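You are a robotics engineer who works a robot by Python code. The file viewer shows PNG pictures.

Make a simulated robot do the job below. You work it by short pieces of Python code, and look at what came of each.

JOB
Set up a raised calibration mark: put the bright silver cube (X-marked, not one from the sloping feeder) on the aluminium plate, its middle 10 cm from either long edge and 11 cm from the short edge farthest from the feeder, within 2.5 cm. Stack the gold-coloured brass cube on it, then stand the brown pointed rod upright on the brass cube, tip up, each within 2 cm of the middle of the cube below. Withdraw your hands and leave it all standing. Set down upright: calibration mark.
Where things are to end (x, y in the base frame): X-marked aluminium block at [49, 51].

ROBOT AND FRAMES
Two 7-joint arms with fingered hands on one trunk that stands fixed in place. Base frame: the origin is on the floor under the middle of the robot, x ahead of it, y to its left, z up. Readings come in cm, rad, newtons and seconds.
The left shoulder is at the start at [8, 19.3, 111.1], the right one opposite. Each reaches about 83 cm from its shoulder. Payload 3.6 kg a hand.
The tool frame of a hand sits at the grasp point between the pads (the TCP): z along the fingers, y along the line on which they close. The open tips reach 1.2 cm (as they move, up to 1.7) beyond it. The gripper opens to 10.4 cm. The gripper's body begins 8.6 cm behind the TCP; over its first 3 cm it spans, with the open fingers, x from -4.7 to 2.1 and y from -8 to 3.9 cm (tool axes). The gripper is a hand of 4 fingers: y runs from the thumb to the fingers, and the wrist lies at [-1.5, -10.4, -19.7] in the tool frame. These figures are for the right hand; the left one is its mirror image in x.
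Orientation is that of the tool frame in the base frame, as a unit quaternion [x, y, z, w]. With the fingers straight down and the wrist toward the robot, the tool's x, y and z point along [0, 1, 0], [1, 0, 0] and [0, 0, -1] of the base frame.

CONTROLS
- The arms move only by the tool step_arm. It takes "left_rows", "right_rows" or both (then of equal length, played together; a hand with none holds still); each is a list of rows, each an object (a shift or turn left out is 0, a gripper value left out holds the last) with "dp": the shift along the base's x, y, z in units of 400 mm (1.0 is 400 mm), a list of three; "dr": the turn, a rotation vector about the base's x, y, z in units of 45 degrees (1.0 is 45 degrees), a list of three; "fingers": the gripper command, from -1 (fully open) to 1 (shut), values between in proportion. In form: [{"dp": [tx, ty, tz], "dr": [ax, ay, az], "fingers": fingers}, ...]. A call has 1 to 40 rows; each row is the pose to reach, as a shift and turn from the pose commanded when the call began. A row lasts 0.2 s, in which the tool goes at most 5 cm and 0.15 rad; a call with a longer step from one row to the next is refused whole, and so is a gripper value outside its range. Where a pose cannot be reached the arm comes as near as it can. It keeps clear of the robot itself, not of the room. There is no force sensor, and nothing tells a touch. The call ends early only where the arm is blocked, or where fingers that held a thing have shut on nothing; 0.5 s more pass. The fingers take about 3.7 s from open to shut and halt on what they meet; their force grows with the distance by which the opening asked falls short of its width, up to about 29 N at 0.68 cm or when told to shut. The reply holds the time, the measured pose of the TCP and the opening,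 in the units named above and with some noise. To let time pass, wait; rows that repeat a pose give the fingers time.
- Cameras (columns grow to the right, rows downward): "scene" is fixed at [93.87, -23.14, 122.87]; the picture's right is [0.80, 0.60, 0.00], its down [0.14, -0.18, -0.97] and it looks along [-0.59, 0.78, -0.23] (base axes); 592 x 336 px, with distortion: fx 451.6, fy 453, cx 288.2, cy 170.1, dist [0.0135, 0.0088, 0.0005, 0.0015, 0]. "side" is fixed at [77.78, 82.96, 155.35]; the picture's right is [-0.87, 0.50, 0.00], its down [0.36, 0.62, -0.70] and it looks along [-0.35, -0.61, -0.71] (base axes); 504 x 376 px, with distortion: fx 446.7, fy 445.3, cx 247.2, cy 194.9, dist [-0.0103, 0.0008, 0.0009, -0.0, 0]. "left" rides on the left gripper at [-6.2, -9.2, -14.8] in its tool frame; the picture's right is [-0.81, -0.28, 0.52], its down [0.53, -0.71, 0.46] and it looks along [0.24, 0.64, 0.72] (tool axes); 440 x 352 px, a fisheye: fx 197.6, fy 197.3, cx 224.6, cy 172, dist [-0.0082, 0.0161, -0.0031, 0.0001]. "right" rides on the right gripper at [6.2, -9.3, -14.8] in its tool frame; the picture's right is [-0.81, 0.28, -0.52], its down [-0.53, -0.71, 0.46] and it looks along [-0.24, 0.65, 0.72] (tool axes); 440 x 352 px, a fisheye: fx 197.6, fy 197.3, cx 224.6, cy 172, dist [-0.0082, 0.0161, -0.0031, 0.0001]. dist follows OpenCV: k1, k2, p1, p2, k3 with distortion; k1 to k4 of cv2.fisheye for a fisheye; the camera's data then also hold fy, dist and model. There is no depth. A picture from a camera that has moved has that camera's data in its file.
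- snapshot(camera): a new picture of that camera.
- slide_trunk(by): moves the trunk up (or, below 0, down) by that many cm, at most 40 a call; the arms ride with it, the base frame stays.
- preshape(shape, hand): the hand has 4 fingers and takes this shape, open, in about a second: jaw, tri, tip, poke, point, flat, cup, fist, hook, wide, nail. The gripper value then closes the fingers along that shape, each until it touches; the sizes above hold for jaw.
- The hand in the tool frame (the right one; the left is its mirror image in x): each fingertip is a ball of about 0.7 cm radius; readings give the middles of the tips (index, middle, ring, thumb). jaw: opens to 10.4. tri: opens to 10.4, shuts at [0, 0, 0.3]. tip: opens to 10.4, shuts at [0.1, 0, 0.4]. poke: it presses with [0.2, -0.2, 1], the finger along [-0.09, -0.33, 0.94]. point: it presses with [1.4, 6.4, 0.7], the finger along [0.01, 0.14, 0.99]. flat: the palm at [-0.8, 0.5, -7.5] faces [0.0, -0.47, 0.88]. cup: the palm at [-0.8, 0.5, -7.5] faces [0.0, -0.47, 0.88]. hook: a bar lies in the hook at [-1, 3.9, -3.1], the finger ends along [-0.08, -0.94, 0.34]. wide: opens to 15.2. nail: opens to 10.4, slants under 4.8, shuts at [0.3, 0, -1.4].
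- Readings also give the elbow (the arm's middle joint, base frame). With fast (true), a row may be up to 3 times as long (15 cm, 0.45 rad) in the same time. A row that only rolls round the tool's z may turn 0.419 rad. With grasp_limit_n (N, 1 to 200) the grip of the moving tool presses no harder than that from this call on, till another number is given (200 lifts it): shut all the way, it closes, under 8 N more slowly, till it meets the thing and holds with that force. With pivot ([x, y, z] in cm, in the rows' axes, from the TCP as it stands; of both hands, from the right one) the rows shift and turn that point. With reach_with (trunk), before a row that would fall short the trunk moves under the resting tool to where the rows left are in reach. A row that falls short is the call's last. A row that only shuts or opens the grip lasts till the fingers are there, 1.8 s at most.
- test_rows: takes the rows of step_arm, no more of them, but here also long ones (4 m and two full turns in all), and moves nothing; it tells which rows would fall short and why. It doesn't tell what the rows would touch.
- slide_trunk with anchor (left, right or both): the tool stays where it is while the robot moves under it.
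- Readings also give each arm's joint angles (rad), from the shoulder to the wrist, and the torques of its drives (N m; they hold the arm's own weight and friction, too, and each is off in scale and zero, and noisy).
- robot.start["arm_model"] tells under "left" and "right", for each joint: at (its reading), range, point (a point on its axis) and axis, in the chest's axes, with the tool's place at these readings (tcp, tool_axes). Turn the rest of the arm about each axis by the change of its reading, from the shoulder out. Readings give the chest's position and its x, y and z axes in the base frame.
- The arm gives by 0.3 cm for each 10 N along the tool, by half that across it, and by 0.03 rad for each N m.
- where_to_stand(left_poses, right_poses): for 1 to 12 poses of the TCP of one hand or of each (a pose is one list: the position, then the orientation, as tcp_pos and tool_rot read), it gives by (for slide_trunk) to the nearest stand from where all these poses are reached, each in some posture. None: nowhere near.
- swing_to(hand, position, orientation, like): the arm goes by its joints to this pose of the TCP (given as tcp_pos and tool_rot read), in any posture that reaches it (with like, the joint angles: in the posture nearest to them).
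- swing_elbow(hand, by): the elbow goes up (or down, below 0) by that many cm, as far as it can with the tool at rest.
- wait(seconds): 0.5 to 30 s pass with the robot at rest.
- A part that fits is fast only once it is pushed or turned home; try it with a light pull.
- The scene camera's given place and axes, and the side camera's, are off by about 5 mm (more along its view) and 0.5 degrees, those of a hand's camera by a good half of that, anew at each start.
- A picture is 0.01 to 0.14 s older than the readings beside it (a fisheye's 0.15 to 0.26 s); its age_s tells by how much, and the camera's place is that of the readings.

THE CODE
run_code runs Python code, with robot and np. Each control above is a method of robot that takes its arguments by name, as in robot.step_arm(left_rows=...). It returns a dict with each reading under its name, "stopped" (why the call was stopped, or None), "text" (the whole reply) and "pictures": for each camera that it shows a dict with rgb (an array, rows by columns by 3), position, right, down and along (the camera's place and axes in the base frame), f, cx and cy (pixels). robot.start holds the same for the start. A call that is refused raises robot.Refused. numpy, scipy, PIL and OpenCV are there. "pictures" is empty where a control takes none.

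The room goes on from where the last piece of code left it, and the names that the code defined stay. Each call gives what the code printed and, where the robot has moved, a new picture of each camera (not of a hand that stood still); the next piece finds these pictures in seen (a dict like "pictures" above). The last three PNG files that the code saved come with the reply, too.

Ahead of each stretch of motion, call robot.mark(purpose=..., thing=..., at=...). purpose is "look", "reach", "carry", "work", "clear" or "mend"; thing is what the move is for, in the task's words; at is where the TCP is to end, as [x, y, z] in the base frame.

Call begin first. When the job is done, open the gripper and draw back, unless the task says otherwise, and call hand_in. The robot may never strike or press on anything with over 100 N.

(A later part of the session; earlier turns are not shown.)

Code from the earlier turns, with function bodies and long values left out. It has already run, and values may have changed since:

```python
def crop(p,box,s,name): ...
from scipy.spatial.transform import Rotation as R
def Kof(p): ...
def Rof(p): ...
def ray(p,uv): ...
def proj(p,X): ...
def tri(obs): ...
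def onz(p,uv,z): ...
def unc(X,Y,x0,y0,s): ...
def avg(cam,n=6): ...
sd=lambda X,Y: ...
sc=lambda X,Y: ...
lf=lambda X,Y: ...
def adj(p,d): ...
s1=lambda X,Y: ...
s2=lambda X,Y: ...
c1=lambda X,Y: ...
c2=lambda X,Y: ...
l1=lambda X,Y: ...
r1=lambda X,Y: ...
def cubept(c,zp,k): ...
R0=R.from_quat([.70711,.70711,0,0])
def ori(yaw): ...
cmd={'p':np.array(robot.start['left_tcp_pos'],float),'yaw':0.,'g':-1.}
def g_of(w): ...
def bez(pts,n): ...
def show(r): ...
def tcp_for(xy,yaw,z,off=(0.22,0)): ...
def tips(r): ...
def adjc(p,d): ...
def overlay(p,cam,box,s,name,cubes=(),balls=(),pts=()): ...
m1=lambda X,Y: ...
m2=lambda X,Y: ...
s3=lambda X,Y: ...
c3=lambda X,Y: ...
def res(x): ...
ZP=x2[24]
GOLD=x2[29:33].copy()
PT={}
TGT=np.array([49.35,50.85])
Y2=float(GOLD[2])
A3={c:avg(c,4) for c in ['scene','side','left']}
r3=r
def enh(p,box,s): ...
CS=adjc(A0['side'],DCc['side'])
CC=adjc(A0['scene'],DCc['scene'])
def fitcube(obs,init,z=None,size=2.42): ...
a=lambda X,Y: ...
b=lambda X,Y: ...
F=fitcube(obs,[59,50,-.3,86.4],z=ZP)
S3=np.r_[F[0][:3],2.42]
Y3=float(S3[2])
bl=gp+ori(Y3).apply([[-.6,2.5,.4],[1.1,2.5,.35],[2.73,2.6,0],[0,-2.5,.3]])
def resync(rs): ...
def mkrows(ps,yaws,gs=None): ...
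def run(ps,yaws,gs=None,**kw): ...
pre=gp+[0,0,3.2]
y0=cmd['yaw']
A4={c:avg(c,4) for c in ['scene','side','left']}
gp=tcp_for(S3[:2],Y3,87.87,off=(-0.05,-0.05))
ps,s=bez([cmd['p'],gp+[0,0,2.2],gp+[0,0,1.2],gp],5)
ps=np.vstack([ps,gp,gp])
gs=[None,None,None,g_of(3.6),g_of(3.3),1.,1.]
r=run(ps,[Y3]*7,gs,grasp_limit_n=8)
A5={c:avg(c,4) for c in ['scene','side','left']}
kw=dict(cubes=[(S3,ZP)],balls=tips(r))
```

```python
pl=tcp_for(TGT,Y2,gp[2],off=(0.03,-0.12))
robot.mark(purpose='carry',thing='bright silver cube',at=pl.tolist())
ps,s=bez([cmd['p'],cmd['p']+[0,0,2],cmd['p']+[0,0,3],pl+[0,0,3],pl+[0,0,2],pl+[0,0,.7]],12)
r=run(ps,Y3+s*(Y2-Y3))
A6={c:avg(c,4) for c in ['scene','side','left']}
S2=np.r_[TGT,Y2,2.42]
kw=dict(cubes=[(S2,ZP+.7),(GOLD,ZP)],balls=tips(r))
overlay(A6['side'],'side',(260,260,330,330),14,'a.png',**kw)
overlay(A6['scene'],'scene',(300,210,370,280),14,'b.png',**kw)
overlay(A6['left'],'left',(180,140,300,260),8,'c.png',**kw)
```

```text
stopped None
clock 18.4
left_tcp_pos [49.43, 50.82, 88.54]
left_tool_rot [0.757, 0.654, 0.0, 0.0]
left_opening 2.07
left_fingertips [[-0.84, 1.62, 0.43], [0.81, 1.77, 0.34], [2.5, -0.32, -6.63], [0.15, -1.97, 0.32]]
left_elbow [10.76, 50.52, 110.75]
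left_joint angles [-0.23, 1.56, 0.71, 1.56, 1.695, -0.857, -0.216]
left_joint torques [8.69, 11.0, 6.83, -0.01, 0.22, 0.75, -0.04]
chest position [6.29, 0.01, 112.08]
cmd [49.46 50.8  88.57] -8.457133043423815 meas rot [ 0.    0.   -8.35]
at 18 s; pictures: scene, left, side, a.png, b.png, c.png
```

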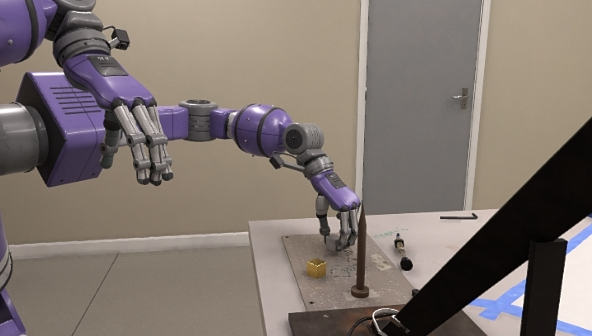

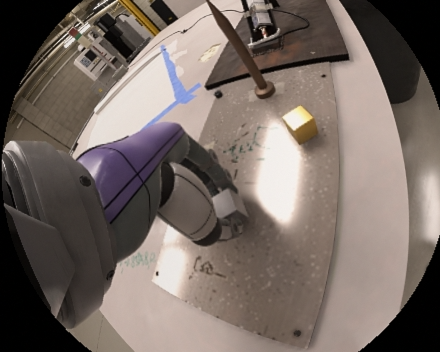

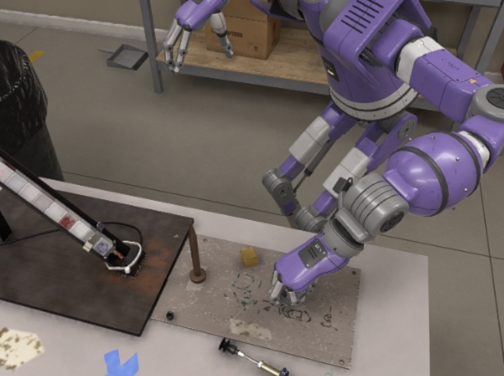

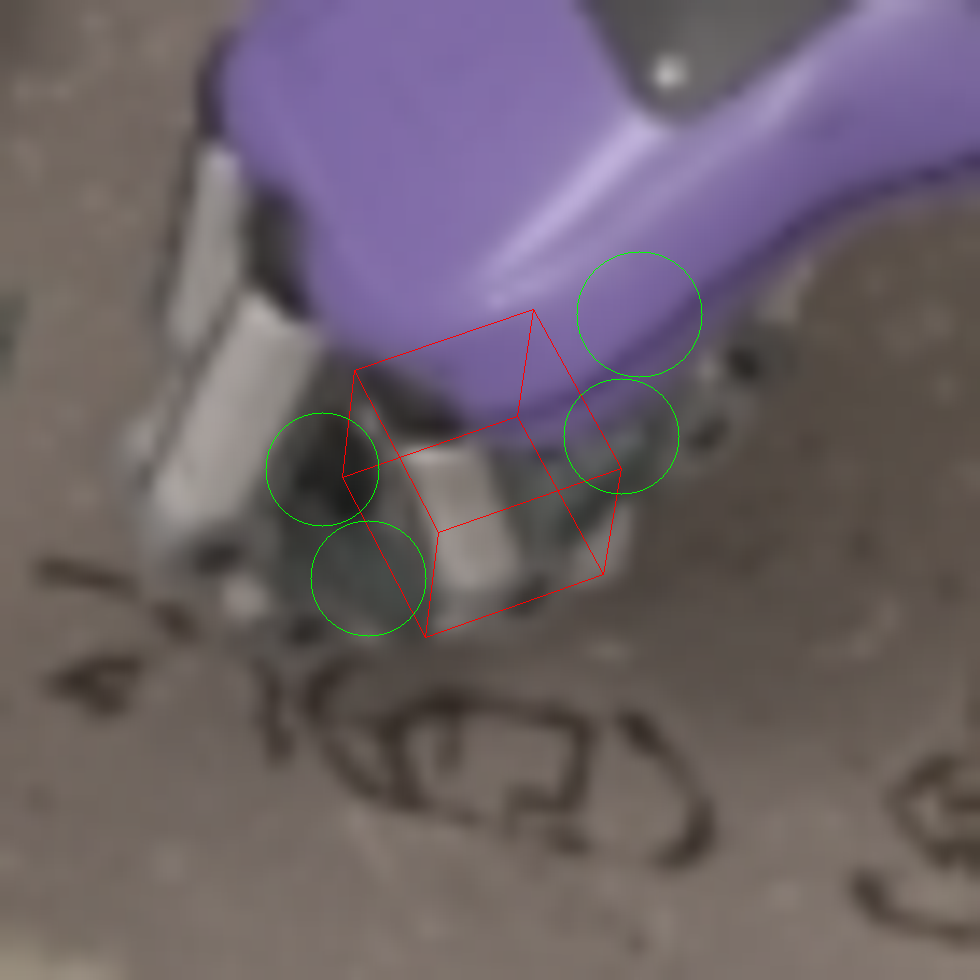

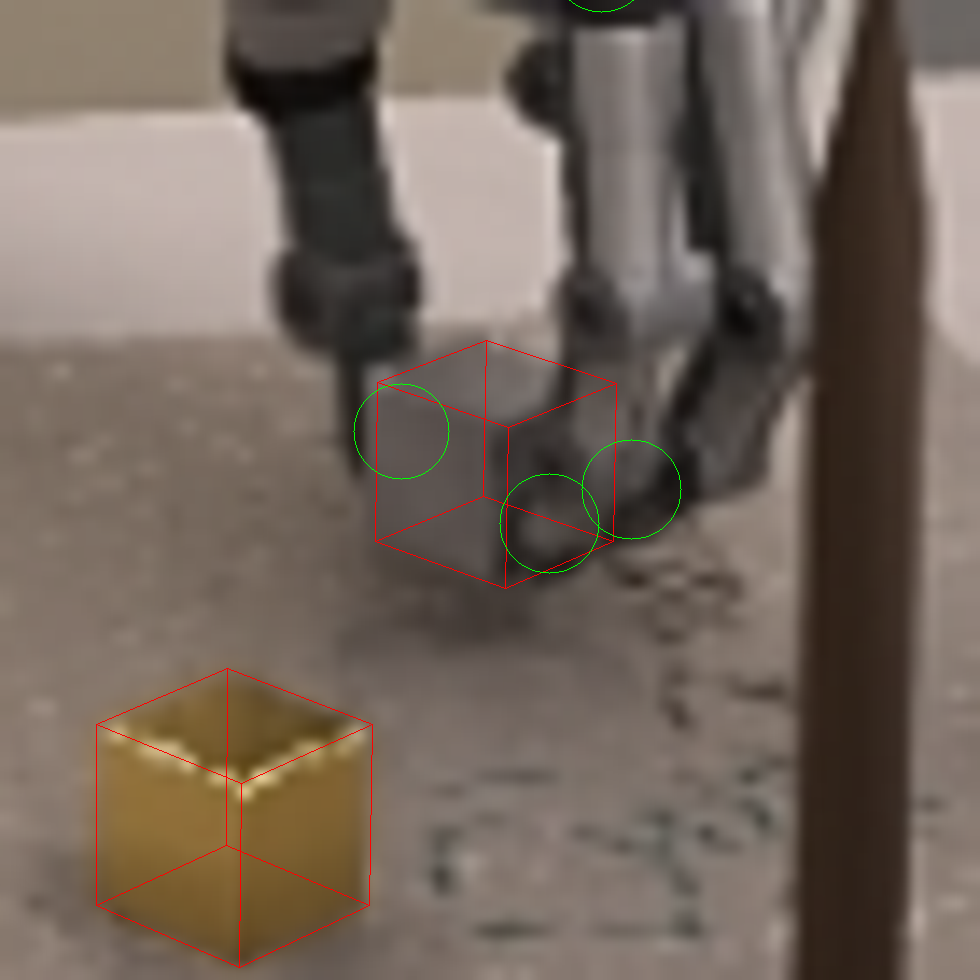

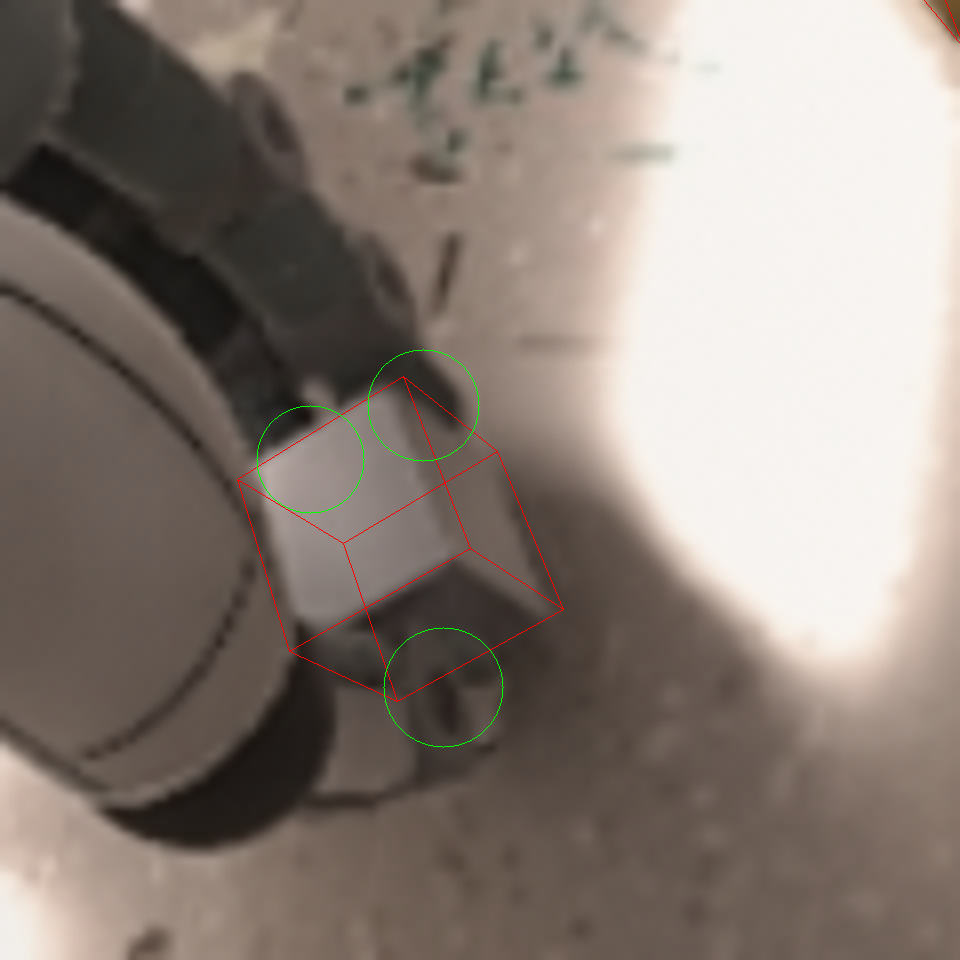

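```python
dn=pl-[0,0,.09]
ps=np.array([dn+[0,0,.45],dn+[0,0,.15],dn,dn,dn]); 
r=run(ps[:3],[Y2]*3)
if not r['stopped']:
    robot.mark(purpose='clear',thing='bright silver cube',at=(dn+[0,0,3]).tolist())
    r=run(ps[3:4],[Y2],[g_of(3.9)])
    gg=tcp_for(GOLD[:2],Y2,87.87,off=(-0.05,-0.1))
    robot.mark(purpose='reach',thing='gold-coloured brass cube',at=gg.tolist())
    ps,s=bez([dn,dn+[0,0,4],dn+[0,0,7],gg+[0,0,7],gg+[0,0,5],gg+[0,0,3.2]],11)
    r=run(ps,[Y2]*11)
A7={c:avg(c,4) for c in ['scene','side','left']}
kw=dict(cubes=[(S2,ZP),(GOLD,ZP)],balls=tips(r))
overlay(A7['side'],'side',(220,220,320,320),10,'a.png',**kw)
overlay(A7['scene'],'scene',(290,215,360,285),14,'b.png',**kw)
overlay(A7['left'],'left',(180,140,300,260),8,'c.png',**kw)
```

```text
stopped None
clock 19.2
left_tcp_pos [49.36, 50.88, 87.9]
left_tool_rot [0.757, 0.653, 0.0, 0.0]
left_opening 2.07
left_fingertips [[-0.84, 1.62, 0.43], [0.81, 1.77, 0.34], [2.5, -0.32, -6.63], [0.15, -1.97, 0.32]]
left_elbow [10.91, 50.61, 110.51]
left_joint angles [-0.243, 1.566, 0.695, 1.557, 1.702, -0.829, -0.223]
left_joint torques [8.45, 10.56, 6.76, -0.45, 0.24, 0.68, -0.14]
chest position [6.29, 0.01, 112.08]
cmd [49.46 50.8  87.78] -8.457133043423815 meas rot [ 0.    0.   -8.44]
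stopped None
clock 20.8
left_tcp_pos [49.34, 50.88, 87.87]
left_tool_rot [0.757, 0.653, 0.0, 0.0]
left_opening 3.84
left_fingertips [[-0.91, 2.69, 0.42], [0.83, 2.73, 0.35], [2.43, -0.74, -5.63], [0.13, -2.8, 0.31]]
left_elbow [10.75, 50.66, 110.6]
left_joint angles [-0.243, 1.566, 0.695, 1.559, 1.702, -0.829, -0.223]
left_joint torques [8.88, 10.43, 6.86, -0.22, 0.19, 0.58, -0.09]
chest position [6.29, 0.01, 112.08]
cmd [49.46 50.8  87.78] -8.457133043423815 meas rot [ 0.    0.   -8.44]
stopped None
clock 23.5
left_tcp_pos [52.05, 40.05, 91.08]
left_tool_rot [0.757, 0.653, 0.0, -0.001]
left_opening 3.87
left_fingertips [[-0.91, 2.69, 0.42], [0.83, 2.73, 0.35], [2.48, -0.68, -5.6], [0.13, -2.8, 0.31]]
left_elbow [14.12, 49.7, 114.12]
left_joint angles [-0.22, 1.719, 0.684, 1.817, 1.491, -0.819, 0.264]
left_joint torques [9.94, 9.04, 6.66, -1.07, -0.03, 0.71, -0.06]
chest position [6.28, 0.01, 112.08]
cmd [52.18 40.   91.07] -8.457133043423815 meas rot [ 0.08  0.08 -8.44]
at 23 s; pictures: scene, left, side, a.png, b.png, c.png
```

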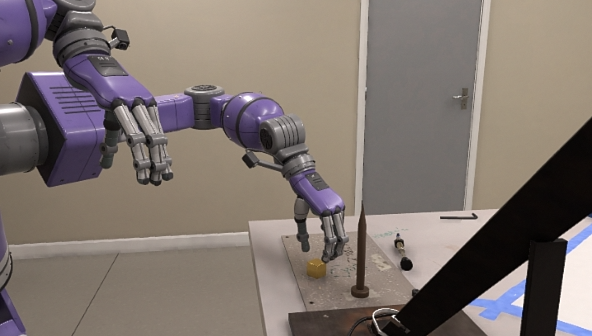

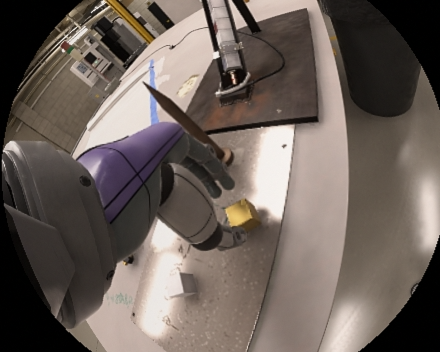

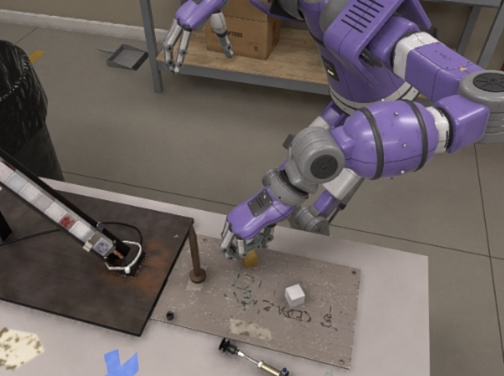

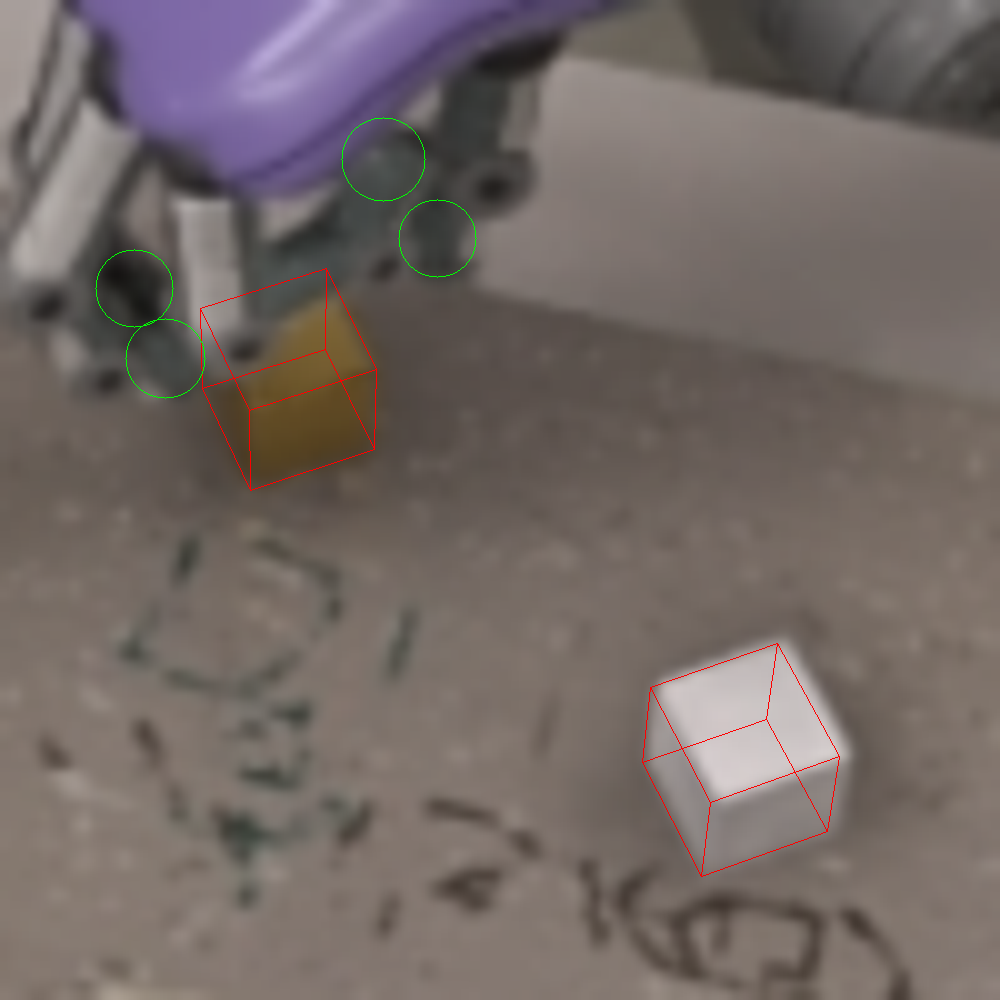

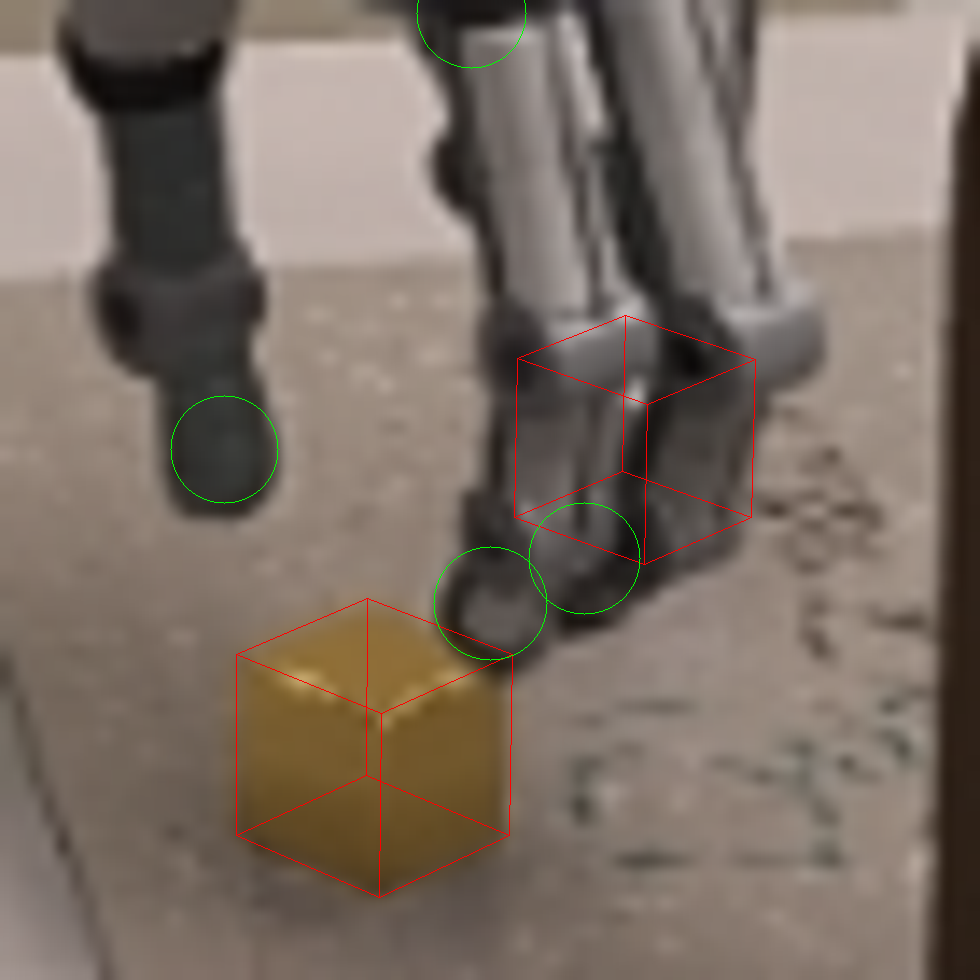

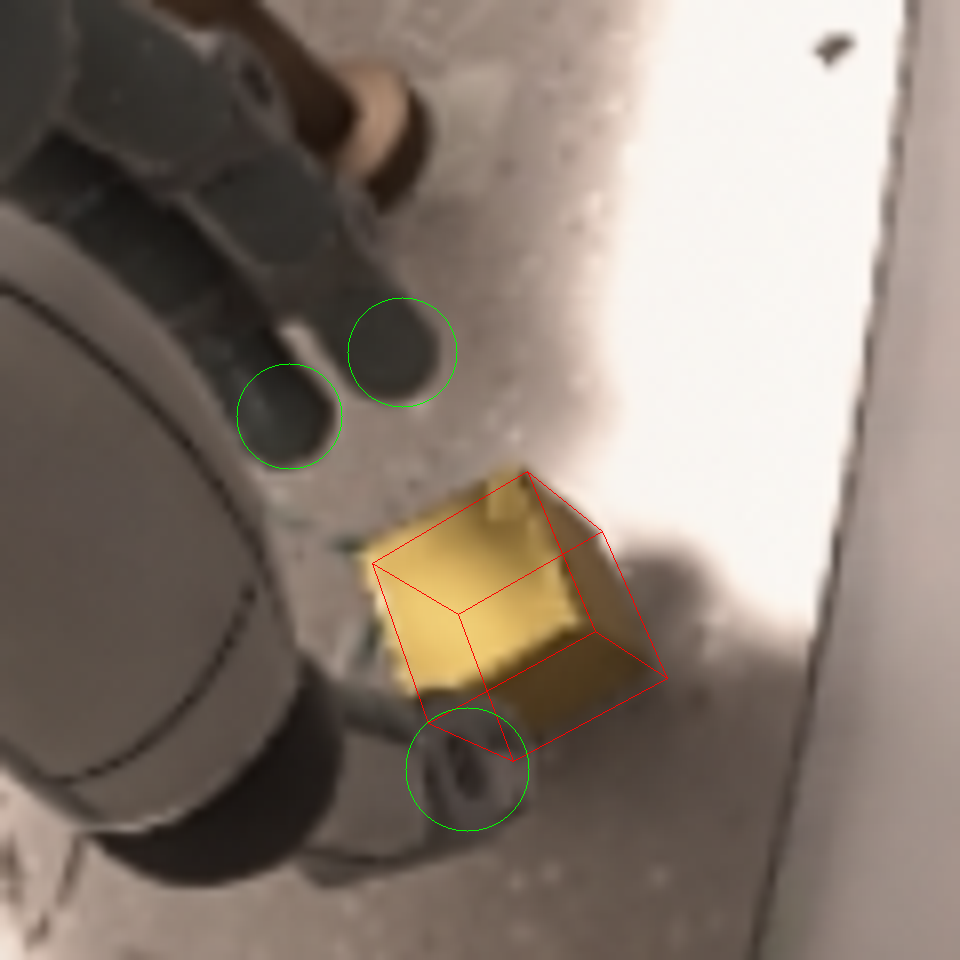

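```python
a=lambda X,Y:(CS,unc(X,Y,220,220,10))
F=fitcube([((1,-1,1),a(652,682)),((-1,-1,1),a(787,636)),((-1,1,1),a(853,755)),((1,1,1),a(717,802)),((1,1,0),a(706,878))],[49,51,-.15,86.4],z=ZP,size=2.45);print(F)
S2=np.r_[F[0][:3],2.45]
gg=np.array([52.25,39.98,87.85])
robot.mark(purpose='reach',thing='gold-coloured brass cube',at=gg.tolist())
ps,s=bez([cmd['p'],gg+[0,0,2.2],gg+[0,0,1.2],gg],5)
ps=np.vstack([ps,gg,gg]); gs=[None,None,None,g_of(3.6),g_of(3.3),1.,1.]
r=run(ps,[Y2]*7,gs,grasp_limit_n=9)
rg=r
A8={c:avg(c,4) for c in ['scene','side','left']}
kw=dict(cubes=[(S2,ZP),(GOLD,ZP)],balls=tips(r))
overlay(A8['scene'],'scene',(290,215,360,285),14,'b.png',**kw)
overlay(A8['left'],'left',(140,140,300,310),6,'c.png',**kw)
```

```text
(array([49.22, 50.89, -0.15, 86.4 ]), np.float64(-8.519252872849625), np.float64(0.2716010890208167))
stopped None
clock 26.2
left_tcp_pos [52.22, 40.0, 87.82]
left_tool_rot [0.757, 0.653, 0.0, 0.0]
left_opening 2.25
left_fingertips [[-0.94, 1.62, 0.45], [0.86, 1.7, 0.28], [2.52, -0.74, -6.13], [0.01, -1.84, 0.28]]
left_elbow [14.79, 49.79, 113.88]
left_joint angles [-0.284, 1.738, 0.641, 1.806, 1.454, -0.714, 0.29]
left_joint torques [10.89, 8.25, 7.02, -0.88, -0.04, 0.69, -0.06]
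chest position [6.3, 0.02, 112.08]
cmd [52.25 39.98 87.85] -8.457133043423815 meas rot [ 0.    0.   -8.44]
at 26 s; pictures: scene, left, side, b.png, c.png
```

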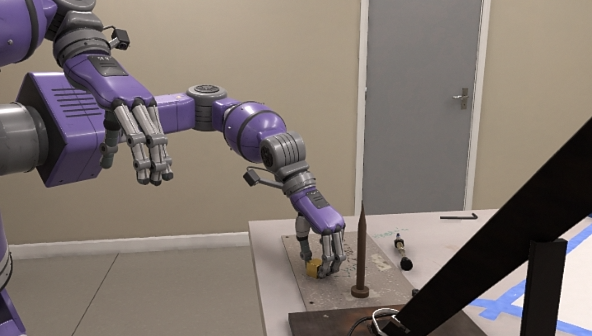

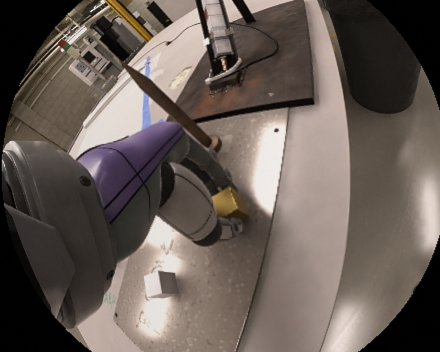

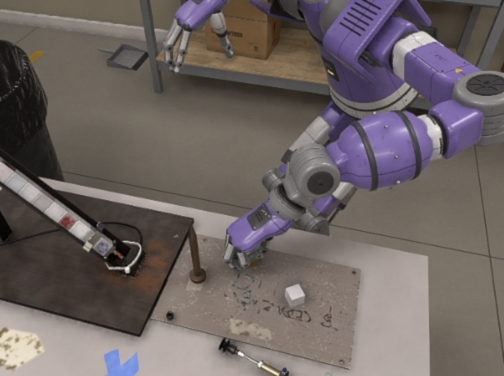

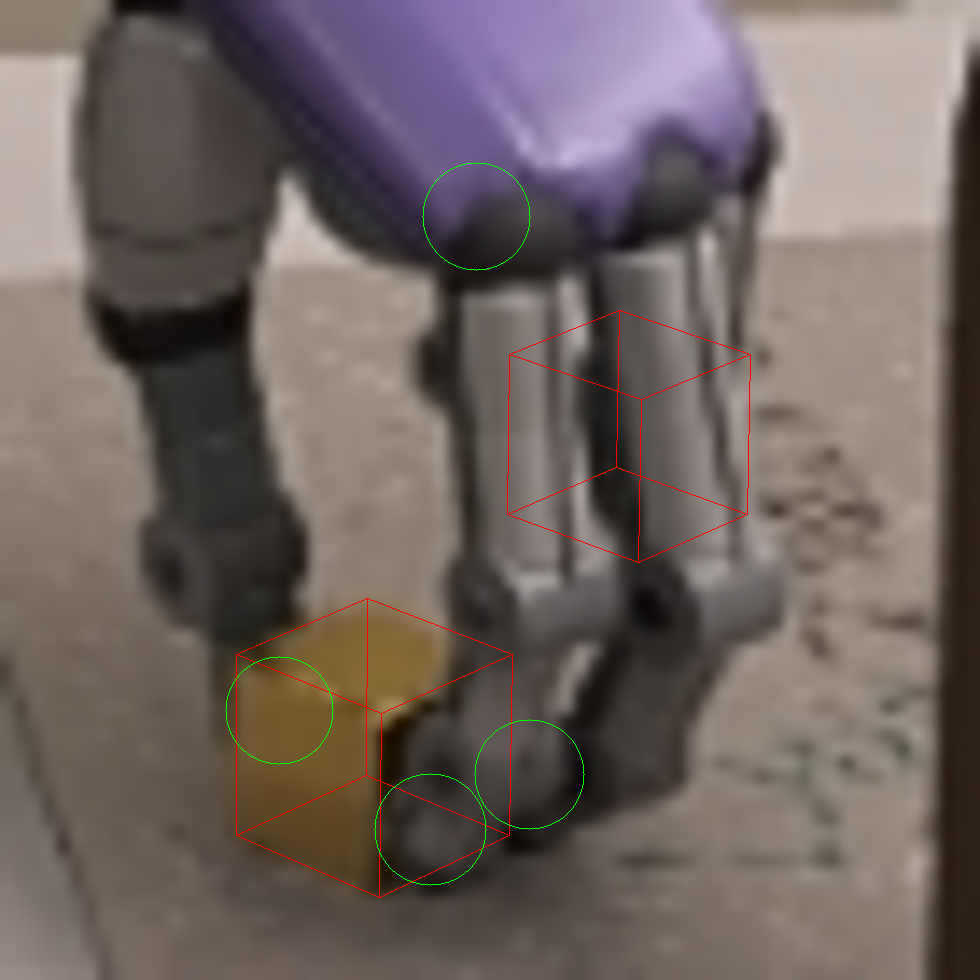

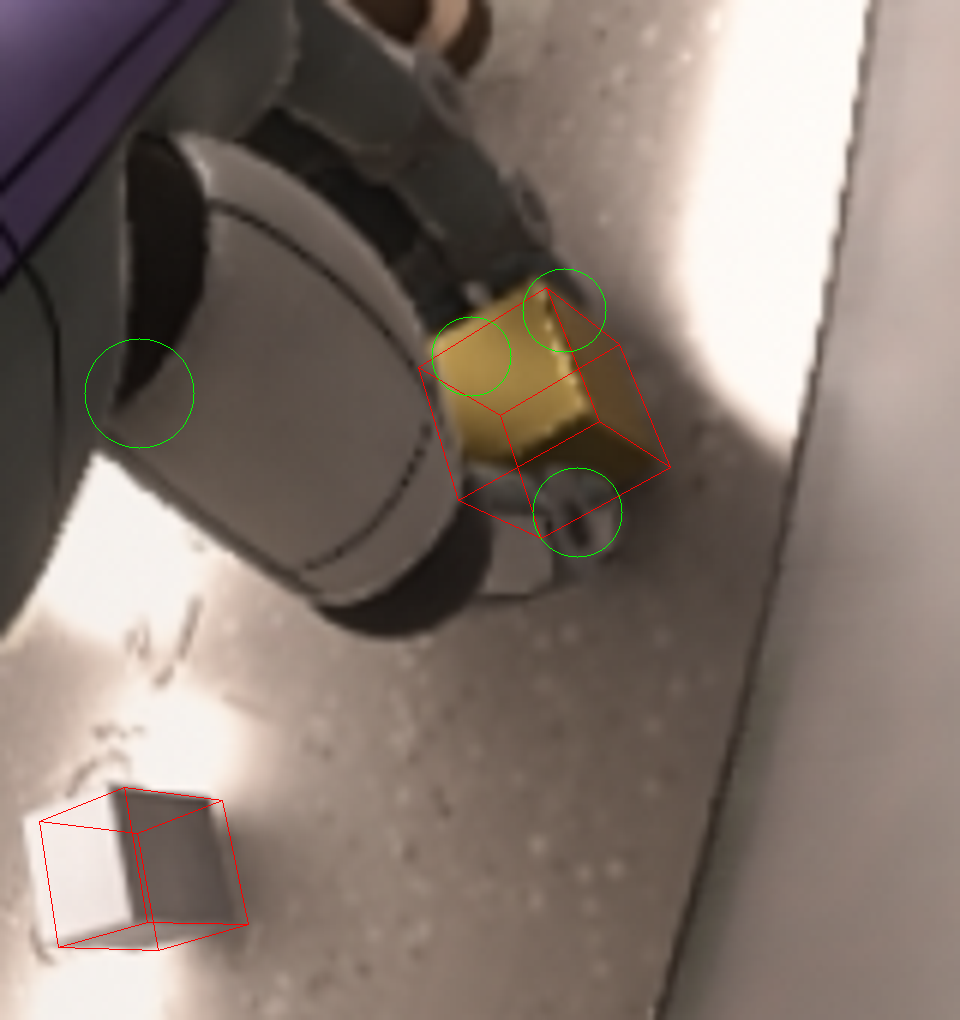

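```python
pl2=np.array([49.44,50.82,87.85+2.43])
robot.mark(purpose='carry',thing='gold-coloured brass cube',at=pl2.tolist())
ps,s=bez([cmd['p'],cmd['p']+[0,0,3],cmd['p']+[0,0,5],pl2+[0,0,3],pl2+[0,0,2.4],pl2+[0,0,.8]],14)
r=run(ps,[Y2]*14)
A9={c:avg(c,4) for c in ['scene','side','left']}
kw=dict(cubes=[(S2,ZP),(S2,ZP+2.43+.8)],balls=tips(r))
overlay(A9['side'],'side',(260,255,330,325),14,'a.png',**kw)
overlay(A9['scene'],'scene',(300,200,370,270),14,'b.png',**kw)
overlay(A9['left'],'left',(180,140,300,260),8,'c.png',**kw)
```

```text
stopped None
clock 29.3
left_tcp_pos [49.38, 50.84, 91.1]
left_tool_rot [0.757, 0.653, 0.0, -0.001]
left_opening 2.24
left_fingertips [[-0.94, 1.62, 0.45], [0.86, 1.7, 0.28], [2.51, -0.44, -6.6], [0.01, -1.84, 0.28]]
left_elbow [10.49, 50.71, 110.37]
left_joint angles [-0.117, 1.552, 0.686, 1.566, 1.679, -0.946, -0.204]
left_joint torques [8.95, 12.09, 7.39, -0.19, 0.24, 0.79, -0.09]
chest position [6.3, 0.02, 112.08]
cmd [49.44 50.82 91.08] -8.457133043423815 meas rot [ 0.08  0.08 -8.44]
at 29 s; pictures: scene, left, side, a.png, b.png, c.png
```

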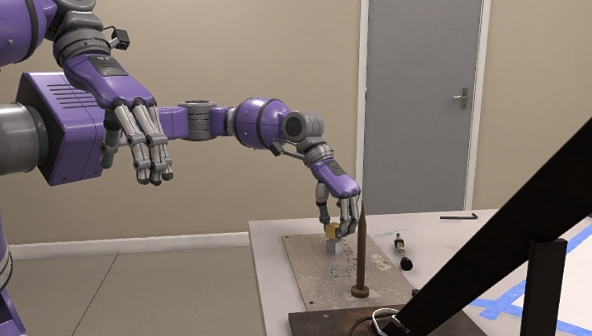

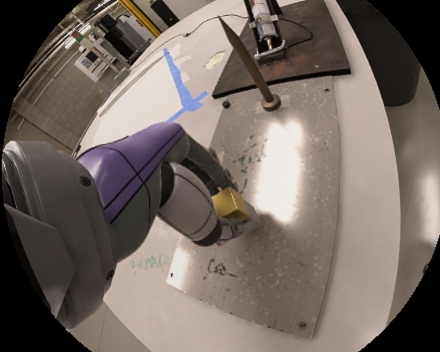

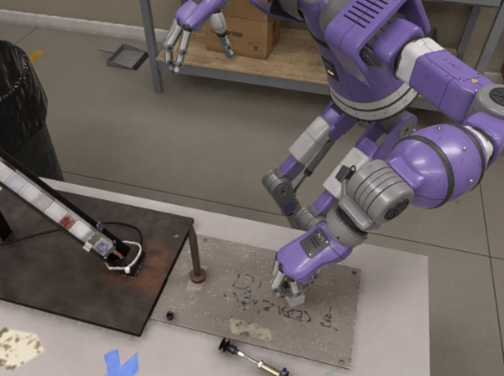

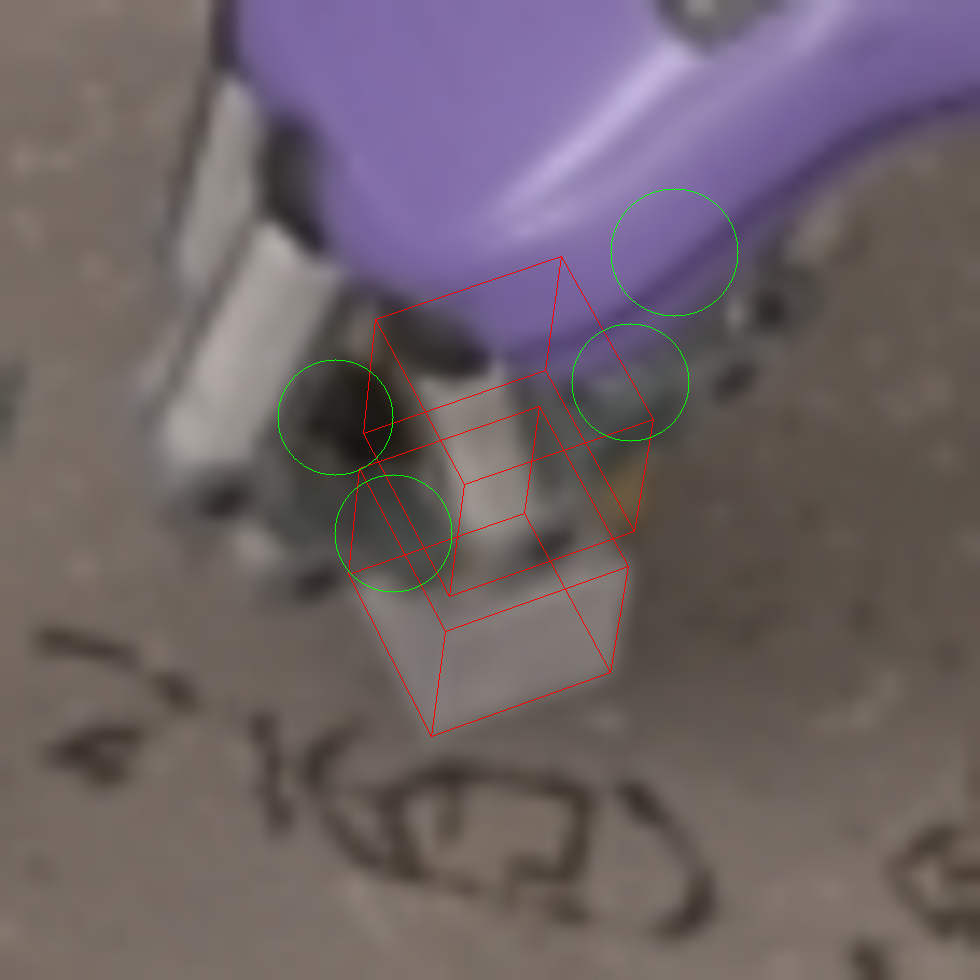

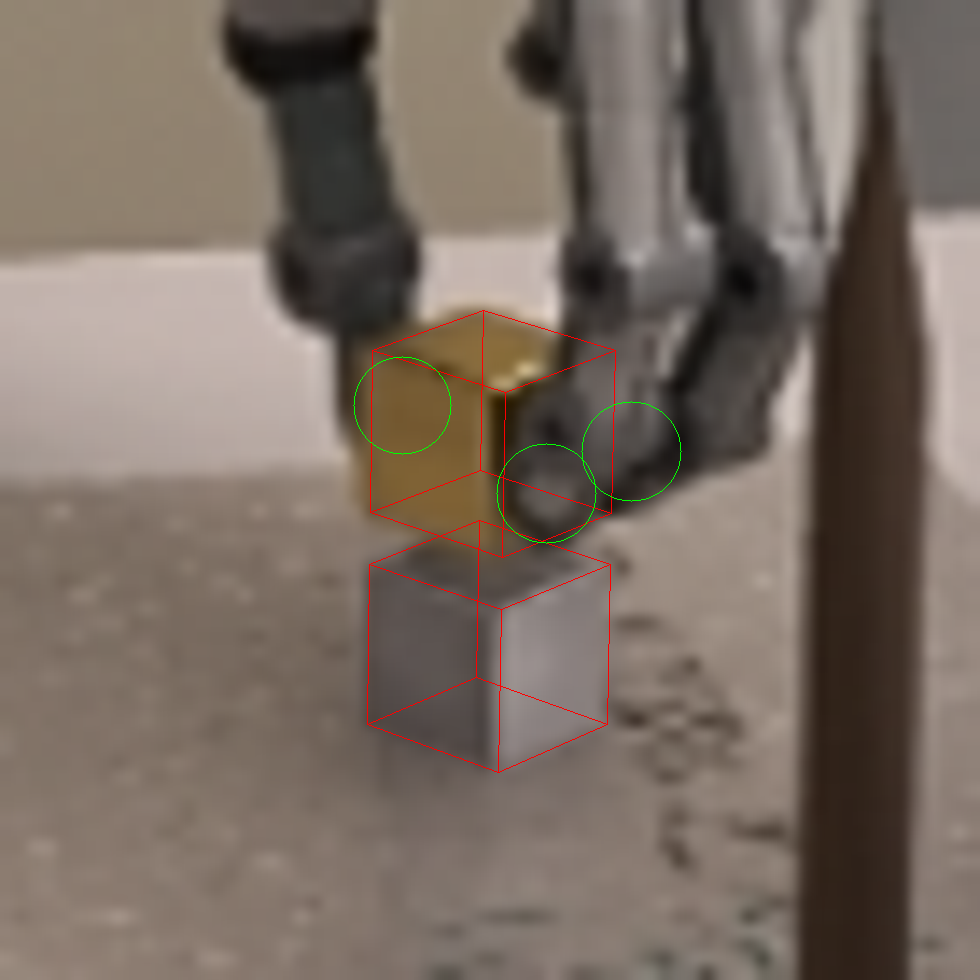

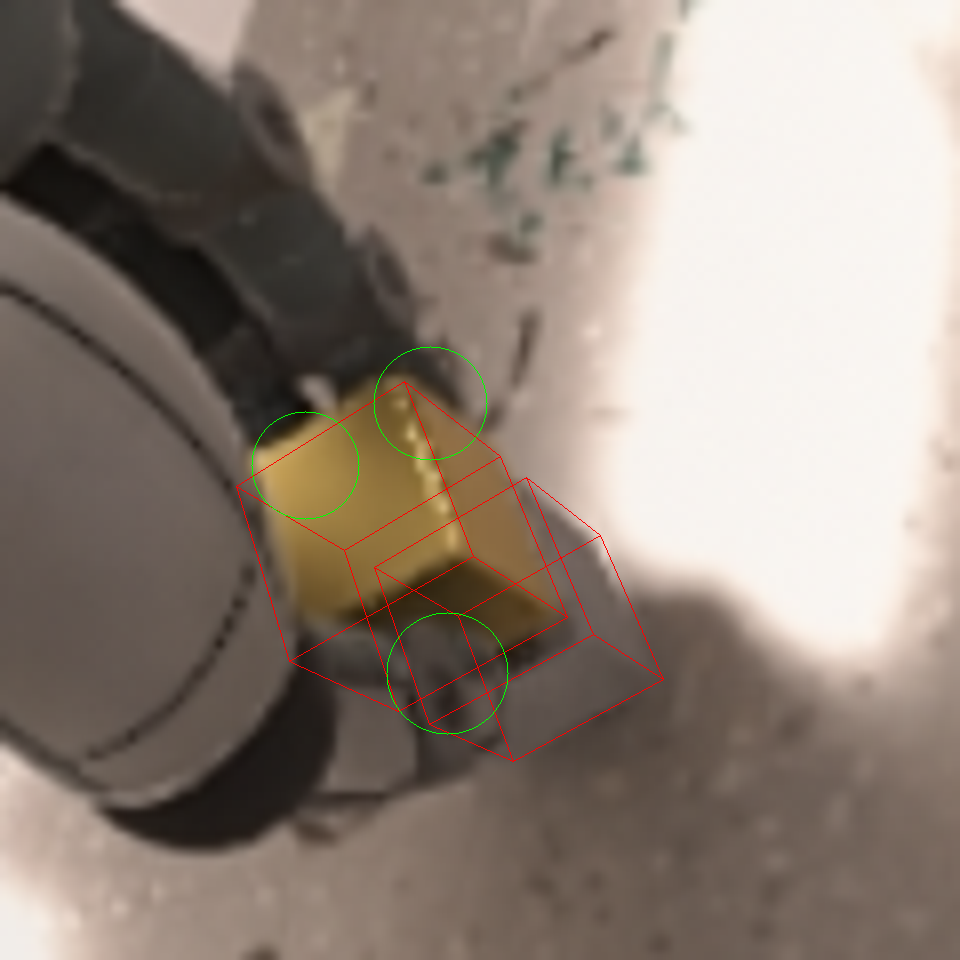

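```python
ROD=np.array([61.70,38.44])
dn=pl2+[0.05,0.03,-0.03]
rp=np.array([ROD[0]-0.02,ROD[1]-0.02,96.1])
psr,s=bez([dn,dn+[0,0,8],dn+[0,0,18],[60,41,110],rp+[0,0,13],rp+[0,0,9],rp+[0,0,3.6]],18)
print(psr)
t=robot.test_rows(left_rows=mkrows(psr,[Y2]*18))['text'];print(t)
assert 'every row is in reach' in t
ps=np.array([dn+[0,0,.5],dn+[0,0,.25],dn+[0,0,.08],dn])
r=run(ps,[Y2]*4)
if not r['stopped']:
    robot.mark(purpose='clear',thing='gold-coloured brass cube',at=(dn+[0,0,4]).tolist())
    r=run(ps[3:4],[Y2],[g_of(4.0)])
    robot.mark(purpose='reach',thing='brown pointed rod',at=rp.tolist())
    r=run(psr,[Y2]*18)
B0={c:avg(c,4) for c in ['scene','side','left']}
rodpts=[np.r_[ROD,z] for z in (87.3,90,93,96,98.3,102.1)]
kw=dict(cubes=[(S2,ZP),(S2,ZP+2.45)],balls=tips(r),pts=rodpts)
overlay(B0['side'],'side',(160,185,320,320),7,'a.png',**kw)
overlay(B0['scene'],'scene',(305,165,415,305),8,'b.png',**kw)
overlay(B0['left'],'left',(170,140,310,280),7,'c.png',**kw)
```

```text
[[ 49.49  50.85  90.51]
 [ 49.49  50.85  91.3 ]
 [ 49.51  50.83  92.58]
 [ 49.59  50.76  94.32]
 [ 49.81  50.55  96.44]
 [ 50.29  50.09  98.83]
 [ 51.14  49.27 101.31]
 [ 52.42  48.03 103.63]
 [ 54.07  46.4  105.56]
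 [ 55.98  44.5  106.92]
 [ 57.97  42.47 107.58]
 [ 59.84  40.5  107.3 ]
 [ 61.12  39.09 105.78]
 [ 61.56  38.57 103.76]
 [ 61.66  38.44 102.03]
 [ 61.68  38.42 100.75]
 [ 61.68  38.42  99.96]
 [ 61.68  38.42  99.7 ]]
every row is in reach
left fingertips at the last pose, as now bent (base frame): [[63.2, 37.3, 99.3], [63.5, 39.0, 99.4], [61.6, 41.0, 106.3], [59.8, 38.7, 99.4]]
stopped None
clock 30.4
left_tcp_pos [49.43, 50.89, 90.31]
left_tool_rot [0.757, 0.653, 0.0, 0.0]
left_opening 2.24
left_fingertips [[-0.87, 1.59, 0.34], [0.86, 1.7, 0.28], [2.51, -0.44, -6.6], [0.01, -1.84, 0.28]]
left_elbow [10.63, 50.33, 110.79]
left_joint angles [-0.129, 1.557, 0.667, 1.56, 1.686, -0.915, -0.209]
left_joint torques [8.87, 10.62, 6.9, 0.03, 0.17, 0.4, -0.02]
chest position [6.28, 0.01, 112.08]
cmd [49.49 50.85 90.25] -8.457133043423815 meas rot [ 0.    0.   -8.44]
stopped None
clock 31.8
left_tcp_pos [49.41, 50.88, 90.27]
left_tool_rot [0.757, 0.653, 0.0, -0.001]
left_opening 3.96
left_fingertips [[-0.92, 2.71, 0.35], [0.83, 2.73, 0.4], [2.51, -0.76, -5.6], [0.0, -2.73, 0.26]]
left_elbow [10.63, 50.33, 110.79]
left_joint angles [-0.129, 1.557, 0.667, 1.562, 1.686, -0.915, -0.209]
left_joint torques [8.83, 11.25, 6.97, -0.13, 0.17, 0.6, -0.06]
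chest position [6.29, 0.01, 112.08]
cmd [49.49 50.85 90.25] -8.457133043423815 meas rot [ 0.08  0.08 -8.44]
stopped None
clock 35.7
left_tcp_pos [61.7, 38.42, 99.71]
left_tool_rot [0.757, 0.653, 0.0, -0.001]
left_opening 3.95
left_fingertips [[-0.92, 2.71, 0.35], [0.83, 2.73, 0.4], [2.51, -0.76, -5.6], [0.0, -2.73, 0.26]]
left_elbow [22.83, 45.28, 120.24]
left_joint angles [-0.347, 2.091, 0.85, 1.405, 1.836, -0.864, 0.105]
left_joint torques [14.71, 6.28, 6.34, -2.21, -0.03, 0.7, -0.07]
chest position [6.29, 0.01, 112.11]
cmd [61.68 38.42 99.7 ] -8.457133043423815 meas rot [ 0.08  0.08 -8.44]
at 36 s; pictures: scene, left, side, a.png, b.png, c.png
```

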